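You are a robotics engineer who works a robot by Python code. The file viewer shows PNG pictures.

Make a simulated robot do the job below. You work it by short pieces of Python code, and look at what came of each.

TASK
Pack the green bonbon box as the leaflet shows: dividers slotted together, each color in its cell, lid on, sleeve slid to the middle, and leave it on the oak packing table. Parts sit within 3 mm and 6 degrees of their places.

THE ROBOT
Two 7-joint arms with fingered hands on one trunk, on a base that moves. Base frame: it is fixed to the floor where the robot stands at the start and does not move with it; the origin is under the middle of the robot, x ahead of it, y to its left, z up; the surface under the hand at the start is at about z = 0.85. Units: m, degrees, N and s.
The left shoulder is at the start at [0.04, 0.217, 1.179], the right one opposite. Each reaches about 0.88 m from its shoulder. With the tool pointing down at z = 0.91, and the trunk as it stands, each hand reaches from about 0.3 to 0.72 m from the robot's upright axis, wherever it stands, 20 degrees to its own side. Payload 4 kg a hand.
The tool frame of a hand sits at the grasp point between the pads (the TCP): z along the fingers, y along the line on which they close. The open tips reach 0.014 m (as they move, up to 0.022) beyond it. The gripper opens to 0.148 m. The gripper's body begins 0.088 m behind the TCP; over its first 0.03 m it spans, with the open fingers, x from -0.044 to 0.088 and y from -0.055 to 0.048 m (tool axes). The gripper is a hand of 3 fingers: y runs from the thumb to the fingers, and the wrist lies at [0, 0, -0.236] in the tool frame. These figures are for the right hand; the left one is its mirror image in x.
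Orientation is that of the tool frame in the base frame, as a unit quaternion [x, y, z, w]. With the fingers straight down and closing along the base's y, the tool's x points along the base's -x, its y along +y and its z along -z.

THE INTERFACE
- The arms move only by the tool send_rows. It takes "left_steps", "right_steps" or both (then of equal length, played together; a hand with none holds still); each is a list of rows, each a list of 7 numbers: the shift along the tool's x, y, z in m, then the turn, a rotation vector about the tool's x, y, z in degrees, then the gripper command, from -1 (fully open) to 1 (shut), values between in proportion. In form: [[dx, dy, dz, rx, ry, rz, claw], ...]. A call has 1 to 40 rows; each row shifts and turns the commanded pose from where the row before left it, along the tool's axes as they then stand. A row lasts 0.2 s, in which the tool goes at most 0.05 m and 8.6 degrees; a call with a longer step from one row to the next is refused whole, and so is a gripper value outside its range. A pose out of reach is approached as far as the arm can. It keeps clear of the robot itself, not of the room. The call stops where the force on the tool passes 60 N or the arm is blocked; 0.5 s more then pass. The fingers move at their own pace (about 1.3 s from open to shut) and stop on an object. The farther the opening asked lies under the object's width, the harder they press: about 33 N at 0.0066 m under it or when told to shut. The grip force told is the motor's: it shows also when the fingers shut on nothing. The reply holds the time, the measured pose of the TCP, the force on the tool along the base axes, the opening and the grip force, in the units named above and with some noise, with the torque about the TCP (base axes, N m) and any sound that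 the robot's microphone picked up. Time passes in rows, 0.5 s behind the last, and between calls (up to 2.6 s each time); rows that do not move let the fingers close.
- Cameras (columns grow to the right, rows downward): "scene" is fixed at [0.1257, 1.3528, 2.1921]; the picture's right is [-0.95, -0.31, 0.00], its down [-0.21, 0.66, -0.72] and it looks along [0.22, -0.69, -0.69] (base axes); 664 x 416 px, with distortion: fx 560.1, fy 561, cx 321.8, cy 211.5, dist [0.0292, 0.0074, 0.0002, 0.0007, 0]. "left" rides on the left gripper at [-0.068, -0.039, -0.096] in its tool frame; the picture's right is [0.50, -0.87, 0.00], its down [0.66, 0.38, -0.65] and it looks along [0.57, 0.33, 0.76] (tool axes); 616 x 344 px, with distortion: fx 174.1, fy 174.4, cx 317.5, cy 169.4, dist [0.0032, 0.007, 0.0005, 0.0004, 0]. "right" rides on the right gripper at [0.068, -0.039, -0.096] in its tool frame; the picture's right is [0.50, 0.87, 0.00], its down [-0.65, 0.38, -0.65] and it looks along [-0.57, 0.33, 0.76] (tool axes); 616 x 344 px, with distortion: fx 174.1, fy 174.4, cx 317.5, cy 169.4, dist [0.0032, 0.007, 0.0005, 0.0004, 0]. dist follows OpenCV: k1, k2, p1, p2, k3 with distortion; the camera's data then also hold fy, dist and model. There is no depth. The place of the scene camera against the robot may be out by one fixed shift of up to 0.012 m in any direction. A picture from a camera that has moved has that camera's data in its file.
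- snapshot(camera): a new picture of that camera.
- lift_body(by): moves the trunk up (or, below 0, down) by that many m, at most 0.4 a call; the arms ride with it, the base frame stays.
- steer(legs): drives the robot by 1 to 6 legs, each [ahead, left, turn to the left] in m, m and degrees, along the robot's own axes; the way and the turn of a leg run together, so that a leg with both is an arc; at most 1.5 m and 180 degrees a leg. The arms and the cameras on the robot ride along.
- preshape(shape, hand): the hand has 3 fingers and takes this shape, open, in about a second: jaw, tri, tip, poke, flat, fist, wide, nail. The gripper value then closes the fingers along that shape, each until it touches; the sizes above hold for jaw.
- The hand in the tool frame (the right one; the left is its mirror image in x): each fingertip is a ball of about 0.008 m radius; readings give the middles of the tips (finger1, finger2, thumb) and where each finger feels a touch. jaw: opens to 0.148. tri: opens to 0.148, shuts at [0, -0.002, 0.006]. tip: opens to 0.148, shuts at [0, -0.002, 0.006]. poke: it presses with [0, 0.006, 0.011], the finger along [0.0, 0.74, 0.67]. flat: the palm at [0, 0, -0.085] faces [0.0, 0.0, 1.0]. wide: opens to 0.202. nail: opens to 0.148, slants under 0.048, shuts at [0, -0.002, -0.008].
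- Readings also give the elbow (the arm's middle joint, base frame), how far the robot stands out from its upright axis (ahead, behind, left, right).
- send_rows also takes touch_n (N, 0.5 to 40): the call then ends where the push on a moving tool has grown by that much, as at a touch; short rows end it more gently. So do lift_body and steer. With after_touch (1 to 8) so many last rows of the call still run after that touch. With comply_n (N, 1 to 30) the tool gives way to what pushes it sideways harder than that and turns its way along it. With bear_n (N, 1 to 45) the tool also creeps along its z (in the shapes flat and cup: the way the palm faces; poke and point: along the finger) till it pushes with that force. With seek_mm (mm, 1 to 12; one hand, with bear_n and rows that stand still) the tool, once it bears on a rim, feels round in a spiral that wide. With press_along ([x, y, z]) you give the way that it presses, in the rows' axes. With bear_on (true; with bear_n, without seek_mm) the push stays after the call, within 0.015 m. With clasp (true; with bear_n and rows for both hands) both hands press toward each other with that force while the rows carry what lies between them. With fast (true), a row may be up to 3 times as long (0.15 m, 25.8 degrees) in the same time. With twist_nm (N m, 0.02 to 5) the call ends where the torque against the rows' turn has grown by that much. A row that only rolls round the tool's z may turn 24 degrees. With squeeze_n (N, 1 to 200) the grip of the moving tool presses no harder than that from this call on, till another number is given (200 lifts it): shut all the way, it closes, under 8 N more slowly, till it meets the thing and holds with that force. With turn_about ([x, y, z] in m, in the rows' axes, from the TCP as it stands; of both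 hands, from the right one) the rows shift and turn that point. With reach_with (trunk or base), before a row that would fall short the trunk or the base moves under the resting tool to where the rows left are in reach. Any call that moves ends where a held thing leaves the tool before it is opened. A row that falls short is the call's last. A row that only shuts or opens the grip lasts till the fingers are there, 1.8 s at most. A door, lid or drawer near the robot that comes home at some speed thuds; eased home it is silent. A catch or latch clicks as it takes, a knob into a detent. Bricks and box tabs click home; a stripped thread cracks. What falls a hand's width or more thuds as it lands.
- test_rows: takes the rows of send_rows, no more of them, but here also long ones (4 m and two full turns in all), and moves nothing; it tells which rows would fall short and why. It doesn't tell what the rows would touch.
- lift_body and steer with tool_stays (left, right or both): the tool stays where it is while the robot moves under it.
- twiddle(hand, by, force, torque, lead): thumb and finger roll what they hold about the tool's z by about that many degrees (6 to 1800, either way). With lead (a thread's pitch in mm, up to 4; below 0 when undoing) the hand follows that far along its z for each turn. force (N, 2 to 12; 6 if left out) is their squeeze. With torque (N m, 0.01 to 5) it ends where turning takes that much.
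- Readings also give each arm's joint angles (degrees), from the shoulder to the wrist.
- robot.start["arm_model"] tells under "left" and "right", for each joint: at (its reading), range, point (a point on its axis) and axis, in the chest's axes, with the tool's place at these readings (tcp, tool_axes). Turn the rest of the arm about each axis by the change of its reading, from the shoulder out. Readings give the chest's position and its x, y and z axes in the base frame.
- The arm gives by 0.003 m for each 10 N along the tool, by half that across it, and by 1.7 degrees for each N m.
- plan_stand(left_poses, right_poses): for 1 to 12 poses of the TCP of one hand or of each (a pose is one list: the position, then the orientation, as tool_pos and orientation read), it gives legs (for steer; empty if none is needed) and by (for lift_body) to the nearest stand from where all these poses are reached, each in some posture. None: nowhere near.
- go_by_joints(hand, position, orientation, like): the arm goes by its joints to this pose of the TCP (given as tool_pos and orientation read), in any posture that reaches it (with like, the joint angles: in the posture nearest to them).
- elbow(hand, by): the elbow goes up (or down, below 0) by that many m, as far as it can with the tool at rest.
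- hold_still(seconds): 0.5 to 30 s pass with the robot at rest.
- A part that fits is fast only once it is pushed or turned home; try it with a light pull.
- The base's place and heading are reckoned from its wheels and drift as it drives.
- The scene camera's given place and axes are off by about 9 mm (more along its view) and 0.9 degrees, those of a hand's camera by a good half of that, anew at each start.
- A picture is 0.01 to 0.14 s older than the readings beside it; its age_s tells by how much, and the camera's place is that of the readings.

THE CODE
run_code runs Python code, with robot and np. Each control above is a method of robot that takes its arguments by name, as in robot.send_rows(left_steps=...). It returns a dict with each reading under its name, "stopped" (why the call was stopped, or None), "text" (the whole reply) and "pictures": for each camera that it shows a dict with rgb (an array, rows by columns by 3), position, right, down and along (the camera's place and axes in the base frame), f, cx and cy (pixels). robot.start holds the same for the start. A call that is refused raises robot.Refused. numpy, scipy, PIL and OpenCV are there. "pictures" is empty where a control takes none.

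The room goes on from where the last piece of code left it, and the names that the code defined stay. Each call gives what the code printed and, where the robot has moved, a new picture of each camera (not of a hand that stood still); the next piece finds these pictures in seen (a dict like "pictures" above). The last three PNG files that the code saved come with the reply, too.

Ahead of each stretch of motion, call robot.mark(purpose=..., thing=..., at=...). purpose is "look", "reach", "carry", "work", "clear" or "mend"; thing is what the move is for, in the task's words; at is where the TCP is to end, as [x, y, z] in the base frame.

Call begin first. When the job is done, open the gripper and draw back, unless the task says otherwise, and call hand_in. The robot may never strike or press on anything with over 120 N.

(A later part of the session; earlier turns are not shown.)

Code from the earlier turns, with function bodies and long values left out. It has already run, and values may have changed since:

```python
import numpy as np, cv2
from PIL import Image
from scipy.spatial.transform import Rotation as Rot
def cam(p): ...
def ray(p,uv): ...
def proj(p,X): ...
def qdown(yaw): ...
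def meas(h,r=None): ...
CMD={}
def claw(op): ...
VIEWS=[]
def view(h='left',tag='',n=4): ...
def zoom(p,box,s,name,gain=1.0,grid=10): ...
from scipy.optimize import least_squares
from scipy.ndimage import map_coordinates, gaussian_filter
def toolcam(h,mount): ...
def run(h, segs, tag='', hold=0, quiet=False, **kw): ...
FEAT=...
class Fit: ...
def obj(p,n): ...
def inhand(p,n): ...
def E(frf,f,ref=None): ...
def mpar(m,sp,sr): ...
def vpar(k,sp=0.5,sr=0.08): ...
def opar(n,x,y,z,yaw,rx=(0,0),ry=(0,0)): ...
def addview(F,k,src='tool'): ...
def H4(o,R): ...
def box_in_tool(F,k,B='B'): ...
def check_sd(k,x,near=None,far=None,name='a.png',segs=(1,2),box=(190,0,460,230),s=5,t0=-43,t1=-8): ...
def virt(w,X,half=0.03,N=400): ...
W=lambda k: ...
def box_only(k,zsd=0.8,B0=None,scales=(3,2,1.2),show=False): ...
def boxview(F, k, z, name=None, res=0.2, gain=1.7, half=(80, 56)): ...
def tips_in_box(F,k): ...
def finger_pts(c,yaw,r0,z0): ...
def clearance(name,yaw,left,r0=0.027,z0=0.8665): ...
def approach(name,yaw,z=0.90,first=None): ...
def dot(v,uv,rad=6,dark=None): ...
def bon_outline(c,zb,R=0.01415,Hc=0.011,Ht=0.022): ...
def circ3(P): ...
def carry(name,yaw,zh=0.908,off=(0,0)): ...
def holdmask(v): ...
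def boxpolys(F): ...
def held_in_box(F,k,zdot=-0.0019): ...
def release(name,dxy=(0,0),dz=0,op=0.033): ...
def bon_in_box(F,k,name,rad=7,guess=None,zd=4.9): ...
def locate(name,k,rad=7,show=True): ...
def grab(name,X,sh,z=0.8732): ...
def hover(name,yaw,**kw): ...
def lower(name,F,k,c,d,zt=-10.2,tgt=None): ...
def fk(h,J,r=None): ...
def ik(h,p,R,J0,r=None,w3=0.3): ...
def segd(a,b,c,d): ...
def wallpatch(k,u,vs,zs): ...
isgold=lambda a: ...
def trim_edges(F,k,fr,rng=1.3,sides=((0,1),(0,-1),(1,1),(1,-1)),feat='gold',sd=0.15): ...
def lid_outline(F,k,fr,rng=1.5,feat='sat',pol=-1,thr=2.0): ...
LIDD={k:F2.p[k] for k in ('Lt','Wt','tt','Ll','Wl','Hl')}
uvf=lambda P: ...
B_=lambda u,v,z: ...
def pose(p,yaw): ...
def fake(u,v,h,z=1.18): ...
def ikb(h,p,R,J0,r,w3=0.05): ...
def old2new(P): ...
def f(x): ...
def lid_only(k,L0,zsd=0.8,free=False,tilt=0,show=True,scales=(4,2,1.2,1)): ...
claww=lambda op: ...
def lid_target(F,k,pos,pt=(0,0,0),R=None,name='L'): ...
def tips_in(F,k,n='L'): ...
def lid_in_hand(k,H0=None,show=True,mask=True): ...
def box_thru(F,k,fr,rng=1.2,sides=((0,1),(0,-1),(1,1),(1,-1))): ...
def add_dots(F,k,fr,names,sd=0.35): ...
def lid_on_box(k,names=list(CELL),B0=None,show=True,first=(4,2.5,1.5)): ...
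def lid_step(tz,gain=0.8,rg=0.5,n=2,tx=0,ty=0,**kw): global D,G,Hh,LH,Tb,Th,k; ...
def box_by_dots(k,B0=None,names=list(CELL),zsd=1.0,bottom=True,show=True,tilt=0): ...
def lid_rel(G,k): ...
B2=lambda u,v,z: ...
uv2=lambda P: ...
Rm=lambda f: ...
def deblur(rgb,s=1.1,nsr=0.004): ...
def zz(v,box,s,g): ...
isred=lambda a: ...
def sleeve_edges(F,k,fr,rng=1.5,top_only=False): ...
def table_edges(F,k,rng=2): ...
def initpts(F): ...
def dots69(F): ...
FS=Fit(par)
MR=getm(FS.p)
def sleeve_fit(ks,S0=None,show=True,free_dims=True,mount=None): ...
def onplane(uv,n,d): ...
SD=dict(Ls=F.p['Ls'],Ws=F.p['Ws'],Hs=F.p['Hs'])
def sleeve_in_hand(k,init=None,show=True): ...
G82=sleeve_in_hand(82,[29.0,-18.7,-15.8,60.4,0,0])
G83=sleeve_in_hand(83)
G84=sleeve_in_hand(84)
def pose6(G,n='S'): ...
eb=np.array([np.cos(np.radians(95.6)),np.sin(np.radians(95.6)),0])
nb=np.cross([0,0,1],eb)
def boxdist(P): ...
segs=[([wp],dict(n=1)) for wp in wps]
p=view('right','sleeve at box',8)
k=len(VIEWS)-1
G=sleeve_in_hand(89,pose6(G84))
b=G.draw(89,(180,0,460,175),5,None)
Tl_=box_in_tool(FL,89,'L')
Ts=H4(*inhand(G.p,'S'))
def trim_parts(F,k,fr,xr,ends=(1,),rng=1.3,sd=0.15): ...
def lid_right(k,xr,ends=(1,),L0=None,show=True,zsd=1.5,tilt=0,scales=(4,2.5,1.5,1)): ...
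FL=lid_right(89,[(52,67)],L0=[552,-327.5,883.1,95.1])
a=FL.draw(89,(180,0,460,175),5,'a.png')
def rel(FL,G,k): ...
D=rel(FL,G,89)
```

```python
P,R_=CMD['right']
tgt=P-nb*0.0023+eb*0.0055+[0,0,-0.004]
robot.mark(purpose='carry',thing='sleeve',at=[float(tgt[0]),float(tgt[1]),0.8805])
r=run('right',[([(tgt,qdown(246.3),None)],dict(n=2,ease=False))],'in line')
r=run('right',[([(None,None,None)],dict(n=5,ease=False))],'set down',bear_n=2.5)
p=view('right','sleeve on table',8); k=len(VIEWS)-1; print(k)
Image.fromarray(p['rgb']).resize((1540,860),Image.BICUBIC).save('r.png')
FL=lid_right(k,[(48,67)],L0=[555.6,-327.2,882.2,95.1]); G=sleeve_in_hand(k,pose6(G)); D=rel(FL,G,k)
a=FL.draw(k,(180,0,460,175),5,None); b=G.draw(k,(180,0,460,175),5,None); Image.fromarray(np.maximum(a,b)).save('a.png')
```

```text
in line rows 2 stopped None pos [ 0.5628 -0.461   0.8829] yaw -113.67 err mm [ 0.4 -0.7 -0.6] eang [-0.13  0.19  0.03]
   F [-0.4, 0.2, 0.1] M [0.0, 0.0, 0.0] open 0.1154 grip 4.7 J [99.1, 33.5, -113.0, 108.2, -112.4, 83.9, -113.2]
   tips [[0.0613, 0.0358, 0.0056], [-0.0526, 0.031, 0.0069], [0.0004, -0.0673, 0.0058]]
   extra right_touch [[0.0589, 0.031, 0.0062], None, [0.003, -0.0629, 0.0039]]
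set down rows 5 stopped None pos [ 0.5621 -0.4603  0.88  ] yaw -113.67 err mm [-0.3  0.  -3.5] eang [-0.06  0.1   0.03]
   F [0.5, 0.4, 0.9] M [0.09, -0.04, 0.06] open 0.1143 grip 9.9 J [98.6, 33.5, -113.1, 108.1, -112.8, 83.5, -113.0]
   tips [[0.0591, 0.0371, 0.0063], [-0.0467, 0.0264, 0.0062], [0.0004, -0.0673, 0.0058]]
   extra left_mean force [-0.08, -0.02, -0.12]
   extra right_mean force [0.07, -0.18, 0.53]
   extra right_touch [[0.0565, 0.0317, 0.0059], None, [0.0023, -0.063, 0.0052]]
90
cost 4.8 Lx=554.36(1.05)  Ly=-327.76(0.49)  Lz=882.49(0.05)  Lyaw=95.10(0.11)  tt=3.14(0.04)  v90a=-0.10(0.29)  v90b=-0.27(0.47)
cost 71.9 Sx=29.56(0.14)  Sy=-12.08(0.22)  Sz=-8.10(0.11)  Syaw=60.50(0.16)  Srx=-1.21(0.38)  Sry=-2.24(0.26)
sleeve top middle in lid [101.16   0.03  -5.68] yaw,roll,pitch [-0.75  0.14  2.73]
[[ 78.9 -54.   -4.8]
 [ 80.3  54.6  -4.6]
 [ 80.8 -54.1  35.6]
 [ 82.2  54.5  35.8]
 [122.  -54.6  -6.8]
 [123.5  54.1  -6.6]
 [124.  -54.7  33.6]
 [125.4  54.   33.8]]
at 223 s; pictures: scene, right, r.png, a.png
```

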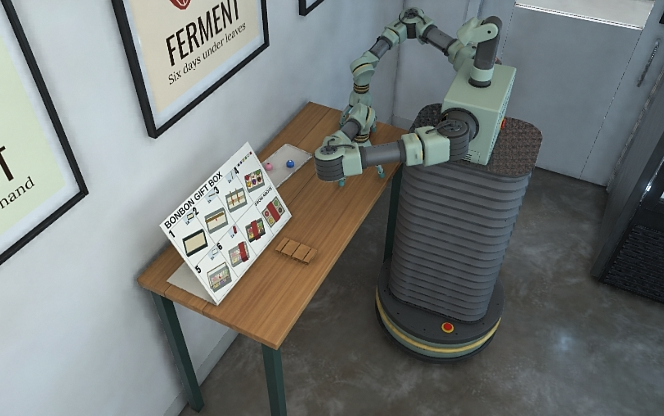

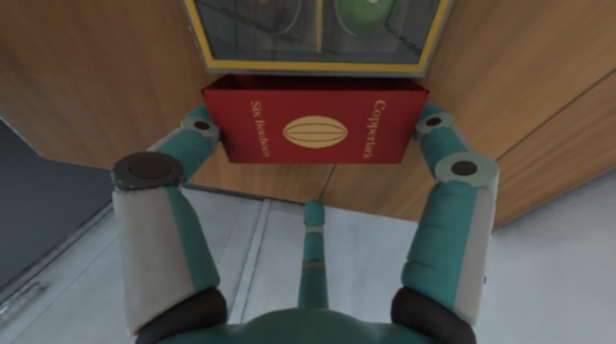

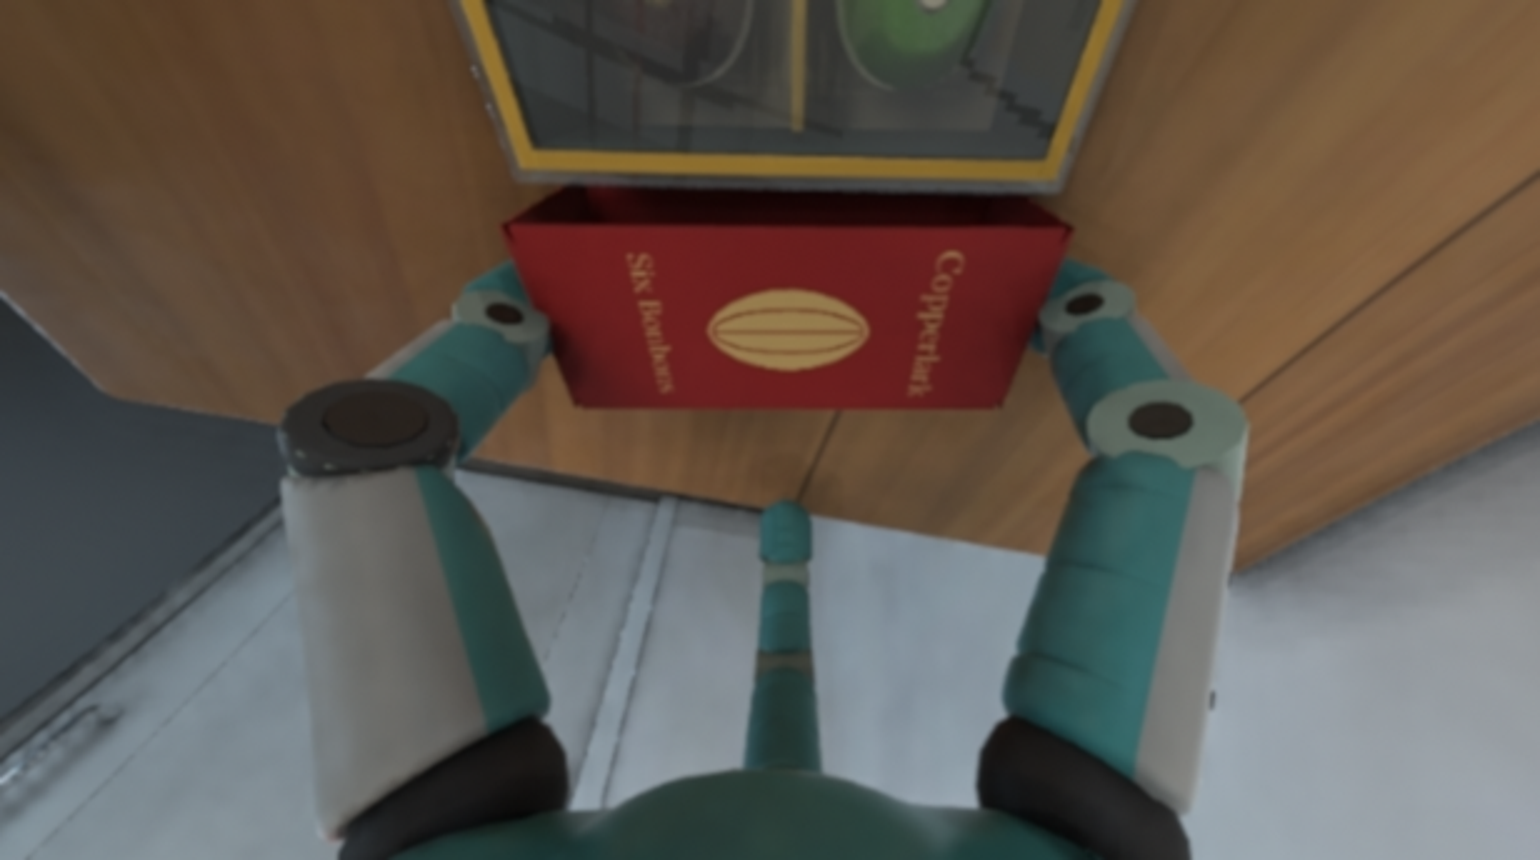

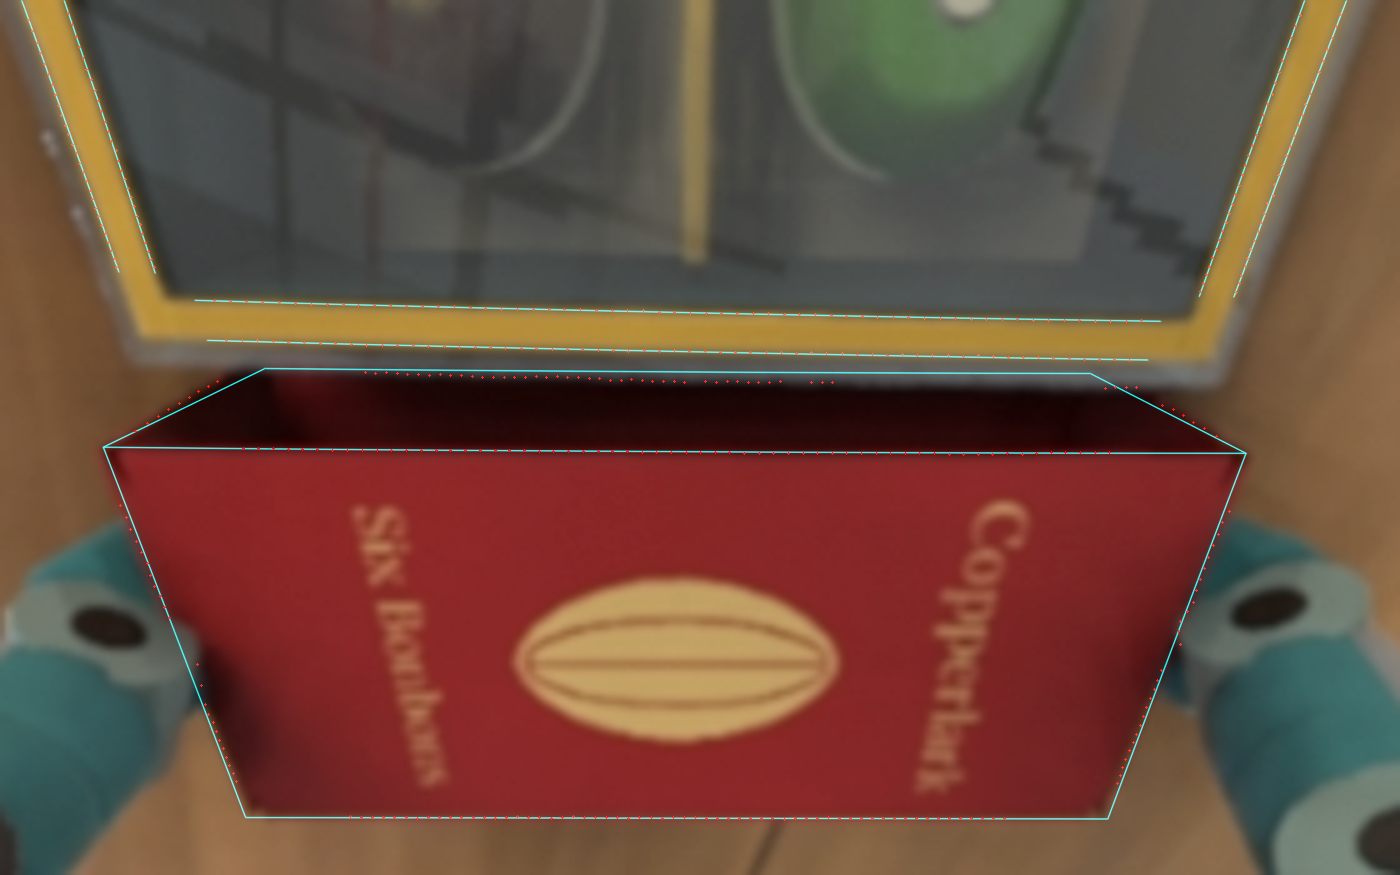

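```python
ea=np.array([np.cos(np.radians(95.8)),np.sin(np.radians(95.8)),0])
P,R_=CMD['left']; tgt=P-ea*0.024
robot.mark(purpose='work',thing='sleeve',at=[float(x) for x in CMD['right'][0]])
r=run('right',[([(None,None,None)],dict(n=3,ease=False))],'hold down',bear_n=2.5,bear_on=True)
robot.mark(purpose='work',thing='bonbon box into the sleeve',at=[float(x) for x in tgt])
r=run('left',[([(tgt,R_,None)],dict(n=12,ease=False))],'nose in',touch_n=5)
print({k:r[k] for k in r if k.startswith('right_')})
p=view('right','nose in',8); k=len(VIEWS)-1; print(k)
Image.fromarray(p['rgb']).resize((1540,860),Image.BICUBIC).save('r.png')
```

```text
hold down rows 3 stopped None pos [ 0.5622 -0.4604  0.8797] yaw -113.67 err mm [ 0.1 -0.1 -0.3] eang [0. 0. 0.]
   F [0.2, -0.2, 1.6] M [0.05, -0.09, 0.04] open 0.1091 grip 5.1 J [98.6, 33.5, -113.1, 108.1, -112.9, 83.4, -113.0]
   tips [[0.0591, 0.0371, 0.0063], [-0.0432, 0.0245, 0.0065], [0.0004, -0.0673, 0.0058]]
   extra left_mean force [0.06, -0.03, 0.13]
   extra right_mean force [0.02, 0.05, 1.66]
   extra right_still pressing with 2.5
   extra right_touch [[0.0569, 0.0316, 0.0056], None, [0.0028, -0.0617, 0.0042]]
nose in rows 12 stopped stopped in row 12 (left hand): the force on the tool changed by as much as was asked; the commanded pose now lies on the row's line, as far along as the tool got pos [ 0.4915 -0.1862  0.8773] yaw 36.25 err mm [-1.5  4.8 -1.2] eang [0.21 0.07 0.87]
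   F [-0.8, 3.6, -0.2] M [0.04, 0.01, 0.16] open 0.1559 grip 0.1 J [82.4, 33.0, -93.4, 128.4, -135.2, 107.5, 13.4]
   tips [[-0.0749, 0.0432, 0.0026], [0.0746, 0.0444, 0.0034], [0.0, -0.0868, 0.0028]]
   extra left_touch [None, None, [0.0048, -0.0935, 0.0011]]
   extra right_still pressing with 2.5
   extra right_touch [[0.0567, 0.0327, 0.0059], None, [0.0029, -0.0617, 0.0034]]
   extra stopped in row 12 (left hand) the force on the tool changed by as much as was asked; the commanded pose now lies on the row's line, as far along as the tool got
{'right_tool_pos': [0.5635, -0.4613, 0.8786], 'right_orientation': [0.838, 0.546, -0.002, -0.001], 'right_wrist_force': [0.1, -1.6, 2.0], 'right_still pressing with': 2.5, 'right_moment': [0.09, 0.02, -0.05], 'right_opening': 0.1177, 'right_gripper_force': 2.3, 'right_shape': 'jaw', 'right_fingertips': [[0.06, 0.0377, 0.0066], [-0.0549, 0.032, 0.0065], [-0.0001, -0.0672, 0.005]], 'right_touch': [[0.0567, 0.0327, 0.0059], None, [0.0029, -0.0617, 0.0034]], 'right_joint angles': [98.5, 33.6, -113.1, 108.0, -112.8, 83.4, -113.0], 'right_elbow': [0.4277, -0.6902, 1.2086]}
91
at 228 s; pictures: scene, right, left, r.png
```

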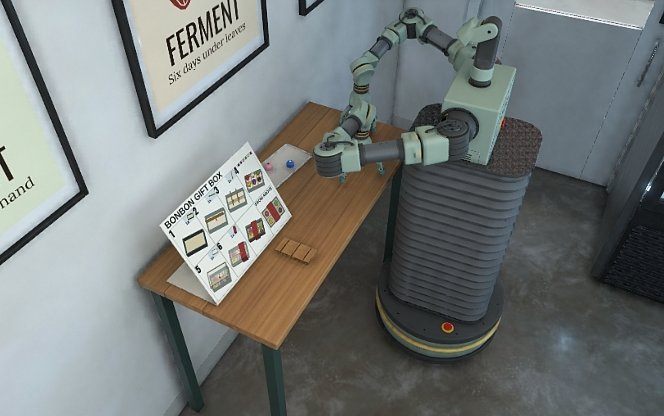

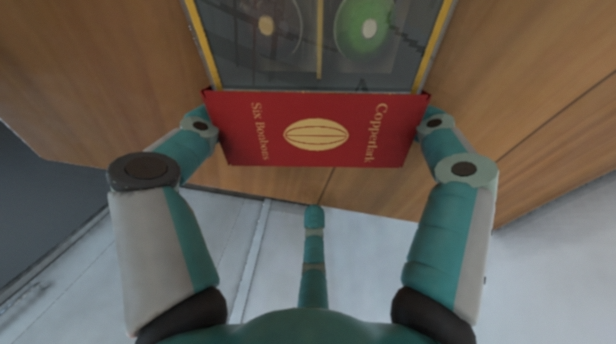

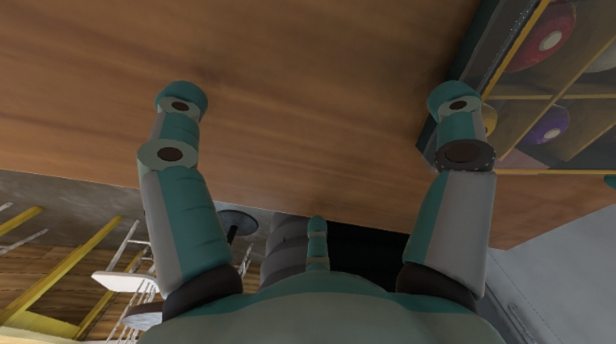

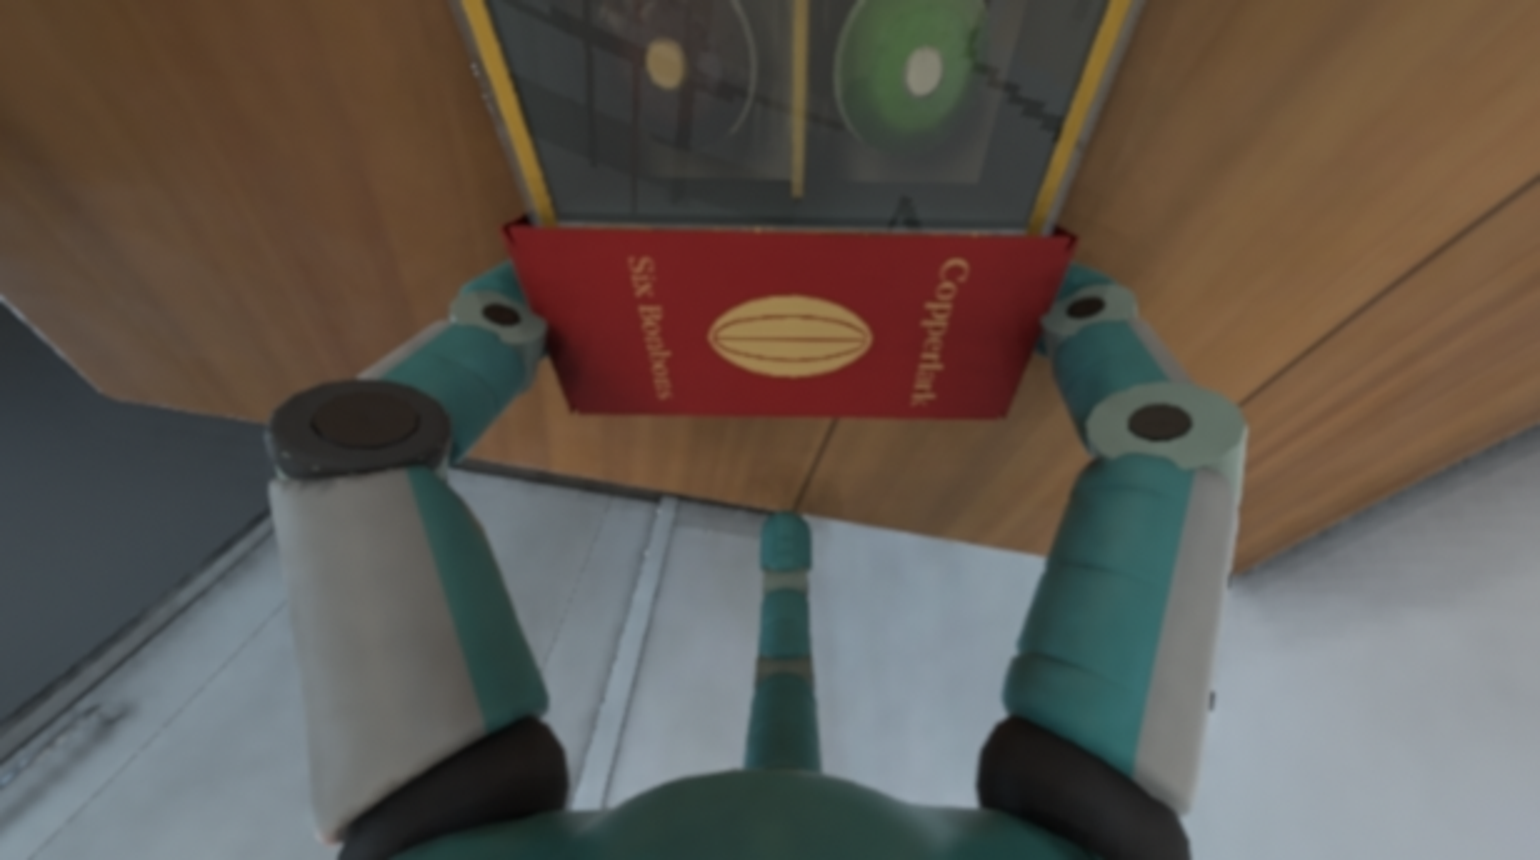

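```python
tcR=toolcam('right',MR)
# reference texture of the sleeve's top from view 82 (sleeve lying flat)
gx,gy=np.meshgrid(np.arange(-46,46.1,0.6),np.arange(-18.5,18.6,0.6)); GP=np.c_[gx.ravel(),gy.ravel(),np.zeros(gx.size)]*1e-3
def goldness(v):
    f=v['rgb'].astype(float); g=f[...,1]/(f[...,0]+15); return gaussian_filter(g,0.6)
o82,R82=inhand(G82.p,'S'); uv=proj(tcR,o82+GP@R82.T); REFT=map_coordinates(goldness(VIEWS[82]),[uv[:,1],uv[:,0]],order=1)
def sleeve_tex(k,init,show=True,w=None):
    g=goldness(VIEWS[k]); names=('x','y','z','yaw','rx','ry')
    def f(x):
        o,R=inhand(dict(zip(['S'+a for a in names],x[:6])),'S'); uv=proj(tcR,o+GP@R.T)
        return (map_coordinates(g,[uv[:,1],uv[:,0]],order=3,prefilter=False)-x[6]*REFT-x[7])*20
    r=least_squares(f,list(init)+[1,0],diff_step=None,x_scale=[1,1,1,1,1,1,0.1,0.1],loss='soft_l1')
    if show: print('tex',r.x.round(2),'rms %.3f'%np.std(r.fun))
    class O: pass
    G=O(); G.p=dict(zip(['S'+a for a in names],r.x[:6])); return G
for kk,ini in ((82,pose6(G82)),(83,pose6(G83)),(84,pose6(G84)),(89,[30.8,-12.5,-7.75,60.1,-1.2,-2.8]),(90,pose6(G)),(91,pose6(G))):
    GT=sleeve_tex(kk,ini)
def lid_dots(k,xr,ends=(),L0=None,names=('brown','green'),show=True,tilt=2,zsd=3):
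    par={**mpar(MR,0,0),**opar('L',(L0[0],10),(L0[1],10),(L0[2],zsd),L0[3],(0,tilt),(0,tilt)),**{a:(y,0) for a,y in LIDD.items()},**vpar(k,0,0),'dx':(0,1.0),'dy':(0,0.7)}
    par['tt']=(3.12,0.1); par['v%sb'%k]=(-0.3,0.0)
    fb=lambda p:(lambda o,R:(o+R@np.array([p['dx'],p['dy'],3.05])*1e-3,R))(*obj(p,'L'))
    P_=None
    for it in range(2):
        F=Fit(par)
        if P_: F.p.update(P_)
        addview(F,k); trim_parts(F,k,lambda p:obj(p,'L'),xr,ends); add_dots(F,k,fb,names,sd=0.3); F.solve(scales=(4,2) if it==0 else (1.3,1),show=show and it); P_=F.p
    if show: F.report()
    return F
FL=lid_dots(91,[(30,62)],L0=[555.8,-341,883,95.1]); D=rel(FL,GT,91)
FL.draw(91,(170,0,470,175),5,'a.png')
```

```text
tex [ 31.02 -15.34 -15.79  60.41   0.26  -0.27   1.     0.  ] rms 0.046
tex [ 29.92 -12.23  -7.65  60.18   0.18  -0.2    0.99  -0.  ] rms 0.223
tex [ 30.15 -12.14  -8.47  59.99  -1.06  -1.73   1.    -0.  ] rms 0.230
tex [ 30.6  -12.65  -7.65  59.97  -2.08  -3.94   1.04  -0.04] rms 0.276
tex [ 29.3  -12.12  -8.04  60.38  -1.22  -1.74   1.03  -0.03] rms 0.310
tex [ 29.14 -11.5  -10.16  61.01  -1.88  -2.68   1.03  -0.03] rms 0.316
cost 2.6 Lx=558.42(0.39)  Ly=-339.64(1.00)  Lz=882.60(0.34)  Lyaw=94.81(0.15)  Lrx=-1.25(0.79)  Lry=-0.59(0.39)  tt=3.14(0.04)  dx=-0.01(1.00)  dy=0.16(0.19)
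[0:91 n40 0.01/0.11] [1:91 n39 0.01/0.11] [2:91 n41 -0.01/0.10] [3:91 n41 -0.03/0.11]
points [[-0.1, 0.1], [0.1, -0.1]]
sleeve top middle in lid [90.53  0.94 -7.09] yaw,roll,pitch [-0.3   1.65  3.88]
[[ 68.6 -53.2  -7.2]
 [ 69.4  55.3  -4.1]
 [ 71.3 -54.4  33.2]
 [ 72.1  54.2  36.2]
 [111.7 -53.5 -10.1]
 [112.5  55.1  -7. ]
 [114.4 -54.6  30.2]
 [115.2  54.   33.3]]
at 228 s; pictures: a.png
```

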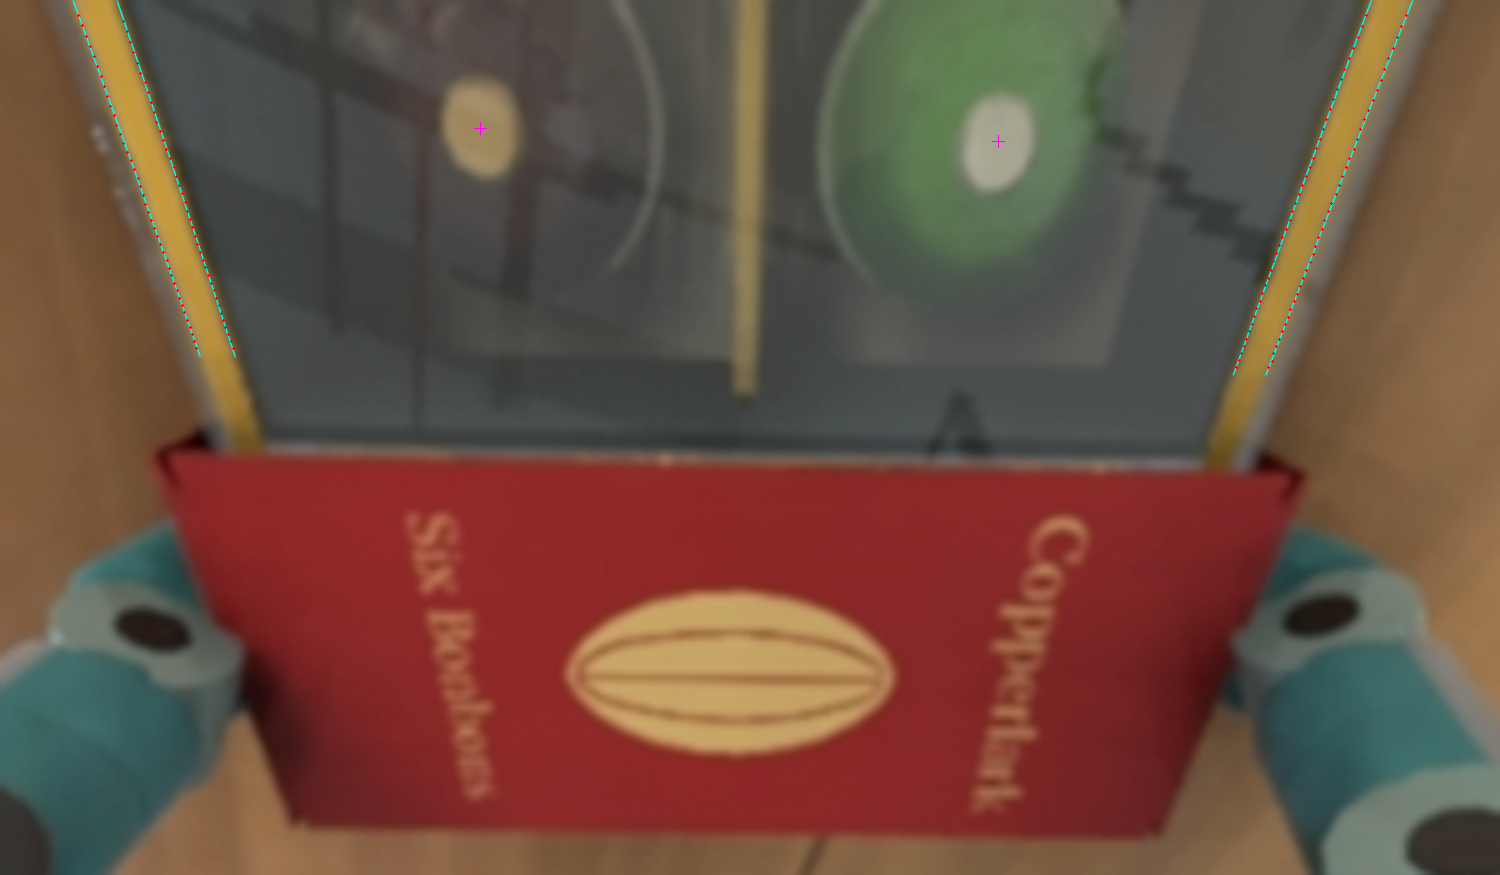

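```python
def onS(G,uv,z=0,w=tcR):
    o,R=inhand(G.p,'S'); c,d=ray(w,uv); c=R.T@(c-o); d=d@R
    t=(z*1e-3-c[2])/d[:,2]; return (c+t[:,None]*d)*1000
print('top', onS(G82,[(188.5,96.5),(430,97.5),(185.6,88.6),(432.6,89),(183,88.5),(435.8,89.5),(182,88),(436.5,89)]).round(1))
print('bottom', onS(G82,[(223,68),(398.3,69),(219.5,67.5),(402,69),(226,74.5),(395,75.5)],40).round(1))
im=[]
for kk in (82,):
    v=dict(VIEWS[kk]); v['rgb']=deblur(VIEWS[kk]['rgb'],1.1,0.002).astype(np.uint8)
    zoom(v,(175,58,245,108),22,'a.png',gain=2.0)
    zoom(v,(375,58,445,108),22,'b.png',gain=2.0)
v=dict(VIEWS[80]); w=FS.views[80][1](FS.p); uv=proj(w,obj(FS.p,'S')[0])[0]; print(uv, cam(w)[0])
v['rgb']=deblur(VIEWS[80]['rgb'],1.1,0.004).astype(np.uint8); x,y=np.int32(uv); zoom(v,(max(x-70,0),max(y-45,0),x+70,y+40),12,'c.png',gain=2.0)
```

```text
top [[-53.  -18.2   0. ]
 [ 53.2 -18.    0. ]
 [-52.6 -21.4   0. ]
 [ 52.8 -21.5   0. ]
 [-53.7 -21.4   0. ]
 [ 54.3 -21.3   0. ]
 [-54.  -21.6   0. ]
 [ 54.5 -21.5   0. ]]
bottom [[-52.7 -21.7  40. ]
 [ 52.6 -21.6  40. ]
 [-54.7 -21.9  40. ]
 [ 54.8 -21.6  40. ]
 [-52.2 -18.3  40. ]
 [ 51.6 -18.1  40. ]]
[292.30618874 100.95672004] [ 0.72986825 -0.56123464  1.06979301]
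at 228 s; pictures: a.png, b.png, c.png
```

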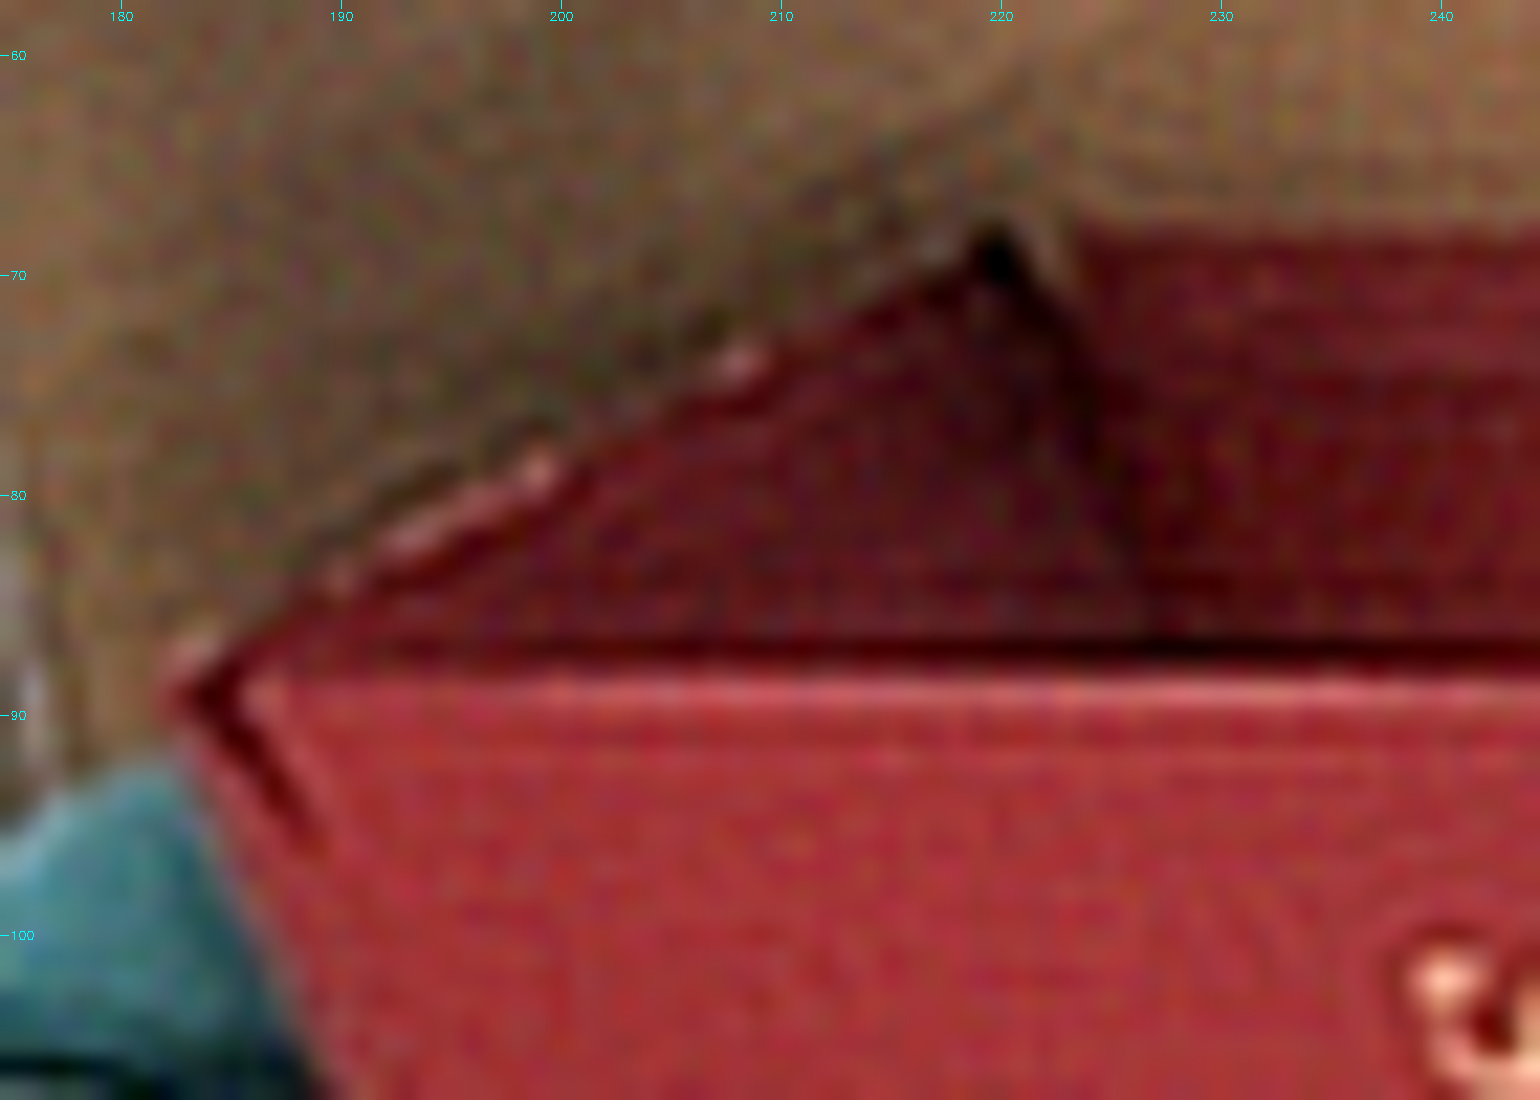

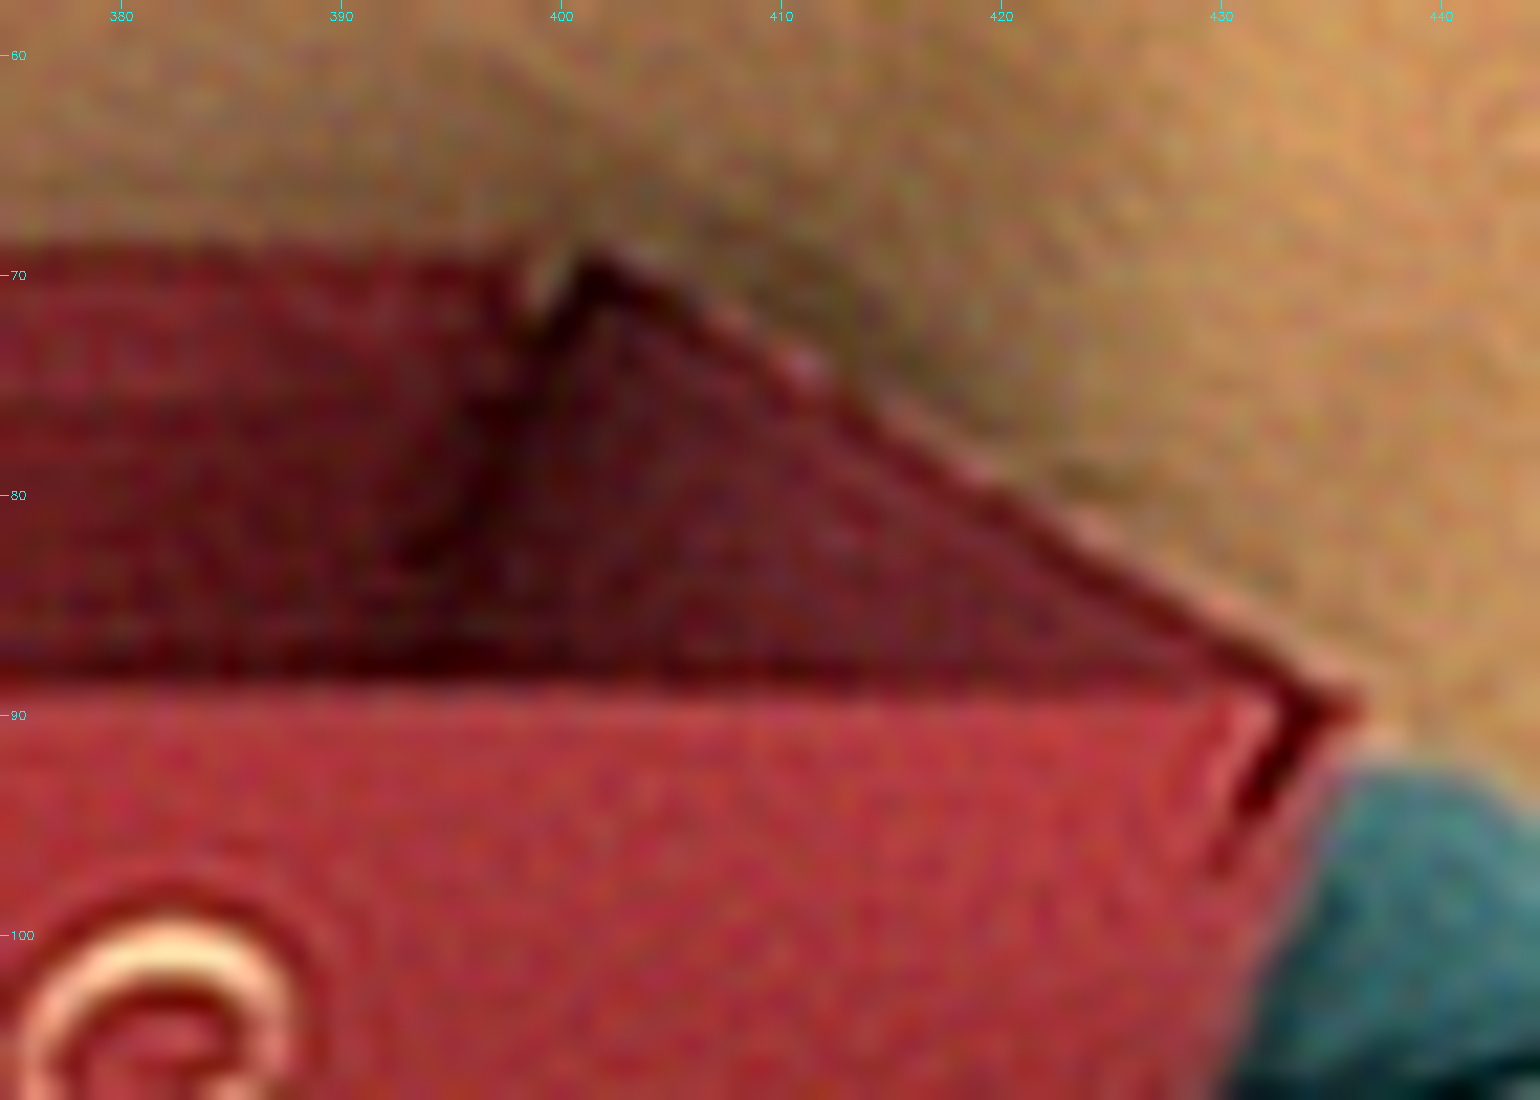

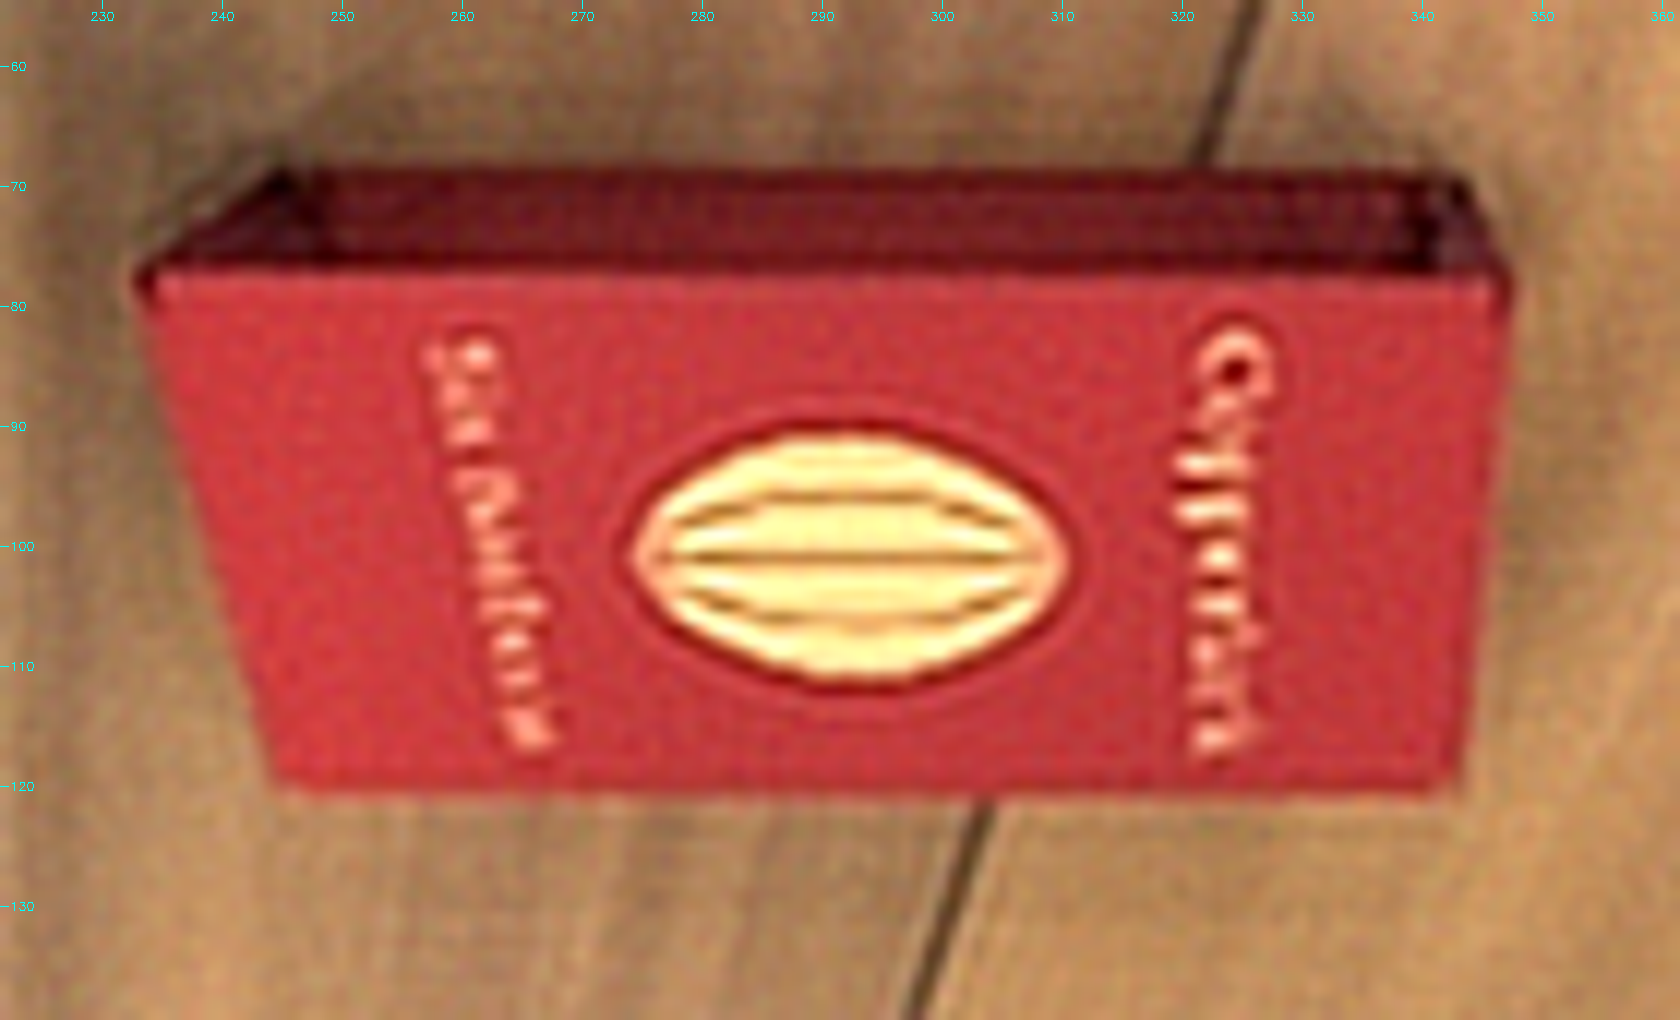

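```python
P,R_=meas('right'); o,Rs=inhand(GT.p,'S'); Sc=P+R_.apply(o); print('sleeve top middle',Sc)
Sc=Sc-ea*0.003; Sc[2]=0.8895
na=np.cross([0,0,1],ea)
Rt=Rot.from_rotvec(na*np.radians(5))*qdown(246.3)
mid=np.array([0.866,-0.5,0])*0.0255+[0,0,0.006]
print('idle up?',Rt.apply([-0.044,0.0255,0.006])-Rt.apply(mid))
PT_=Sc+[0,0,0.0093+0.004]-Rt.apply(mid); print(PT_)
robot.mark(purpose='reach',thing='sleeve',at=[float(x) for x in PT_-[0,0,0.004]])
CMD['right']=(P,qdown(246.3))
r=run('right',[([(P,qdown(246.3),claw(0.136))],dict(n=2,ease=False)),([(P+[0,0,0.029],qdown(246.3),None)],dict(n=3)),([(PT_,Rt,claw(0.086))],dict(n=3,ease=False))],'onto sleeve top')
print({k:r[k] for k in r if k.startswith('left_')})
p=view('right','over sleeve top',8); k=len(VIEWS)-1; print(k)
Image.fromarray(p['rgb']).resize((1540,860),Image.BICUBIC).save('r.png')
```

```text
sleeve top middle [ 0.56479675 -0.42998905  0.8887433 ]
idle up? [ 0.00843282 -0.07559518  0.00665442]
[ 0.56783575 -0.45770231  0.91099951]
onto sleeve top rows 8 stopped None pos [ 0.5685 -0.4566  0.9101] yaw -113.69 err mm [ 0.7  1.1 -0.9] eang [ 0.2   0.26 -0.08]
   F [-0.6, 0.0, 0.1] M [0.0, -0.02, 0.02] open 0.0921 grip 0.0 J [103.3, 29.9, -114.0, 107.6, -112.1, 88.8, -113.0]
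   tips [[0.0444, 0.0255, 0.006], [-0.0445, 0.0264, 0.006], [-0.0001, -0.0556, 0.0057]]
{'left_tool_pos': [0.4919, -0.186, 0.8781], 'left_orientation': [-0.307, 0.952, -0.001, 0.01], 'left_wrist_force': [-0.1, 0.3, 0.2], 'left_moment': [0.0, 0.0, 0.0], 'left_opening': 0.1577, 'left_gripper_force': 0.0, 'left_shape': 'wide', 'left_fingertips': [[-0.0749, 0.0432, 0.0026], [0.0746, 0.0444, 0.0034], [0.0, -0.0868, 0.0028]], 'left_joint angles': [82.4, 32.9, -93.4, 128.5, -135.2, 107.5, 13.2], 'left_elbow': [0.5082, 0.0897, 1.1296]}
92
at 231 s; pictures: scene, right, r.png
```

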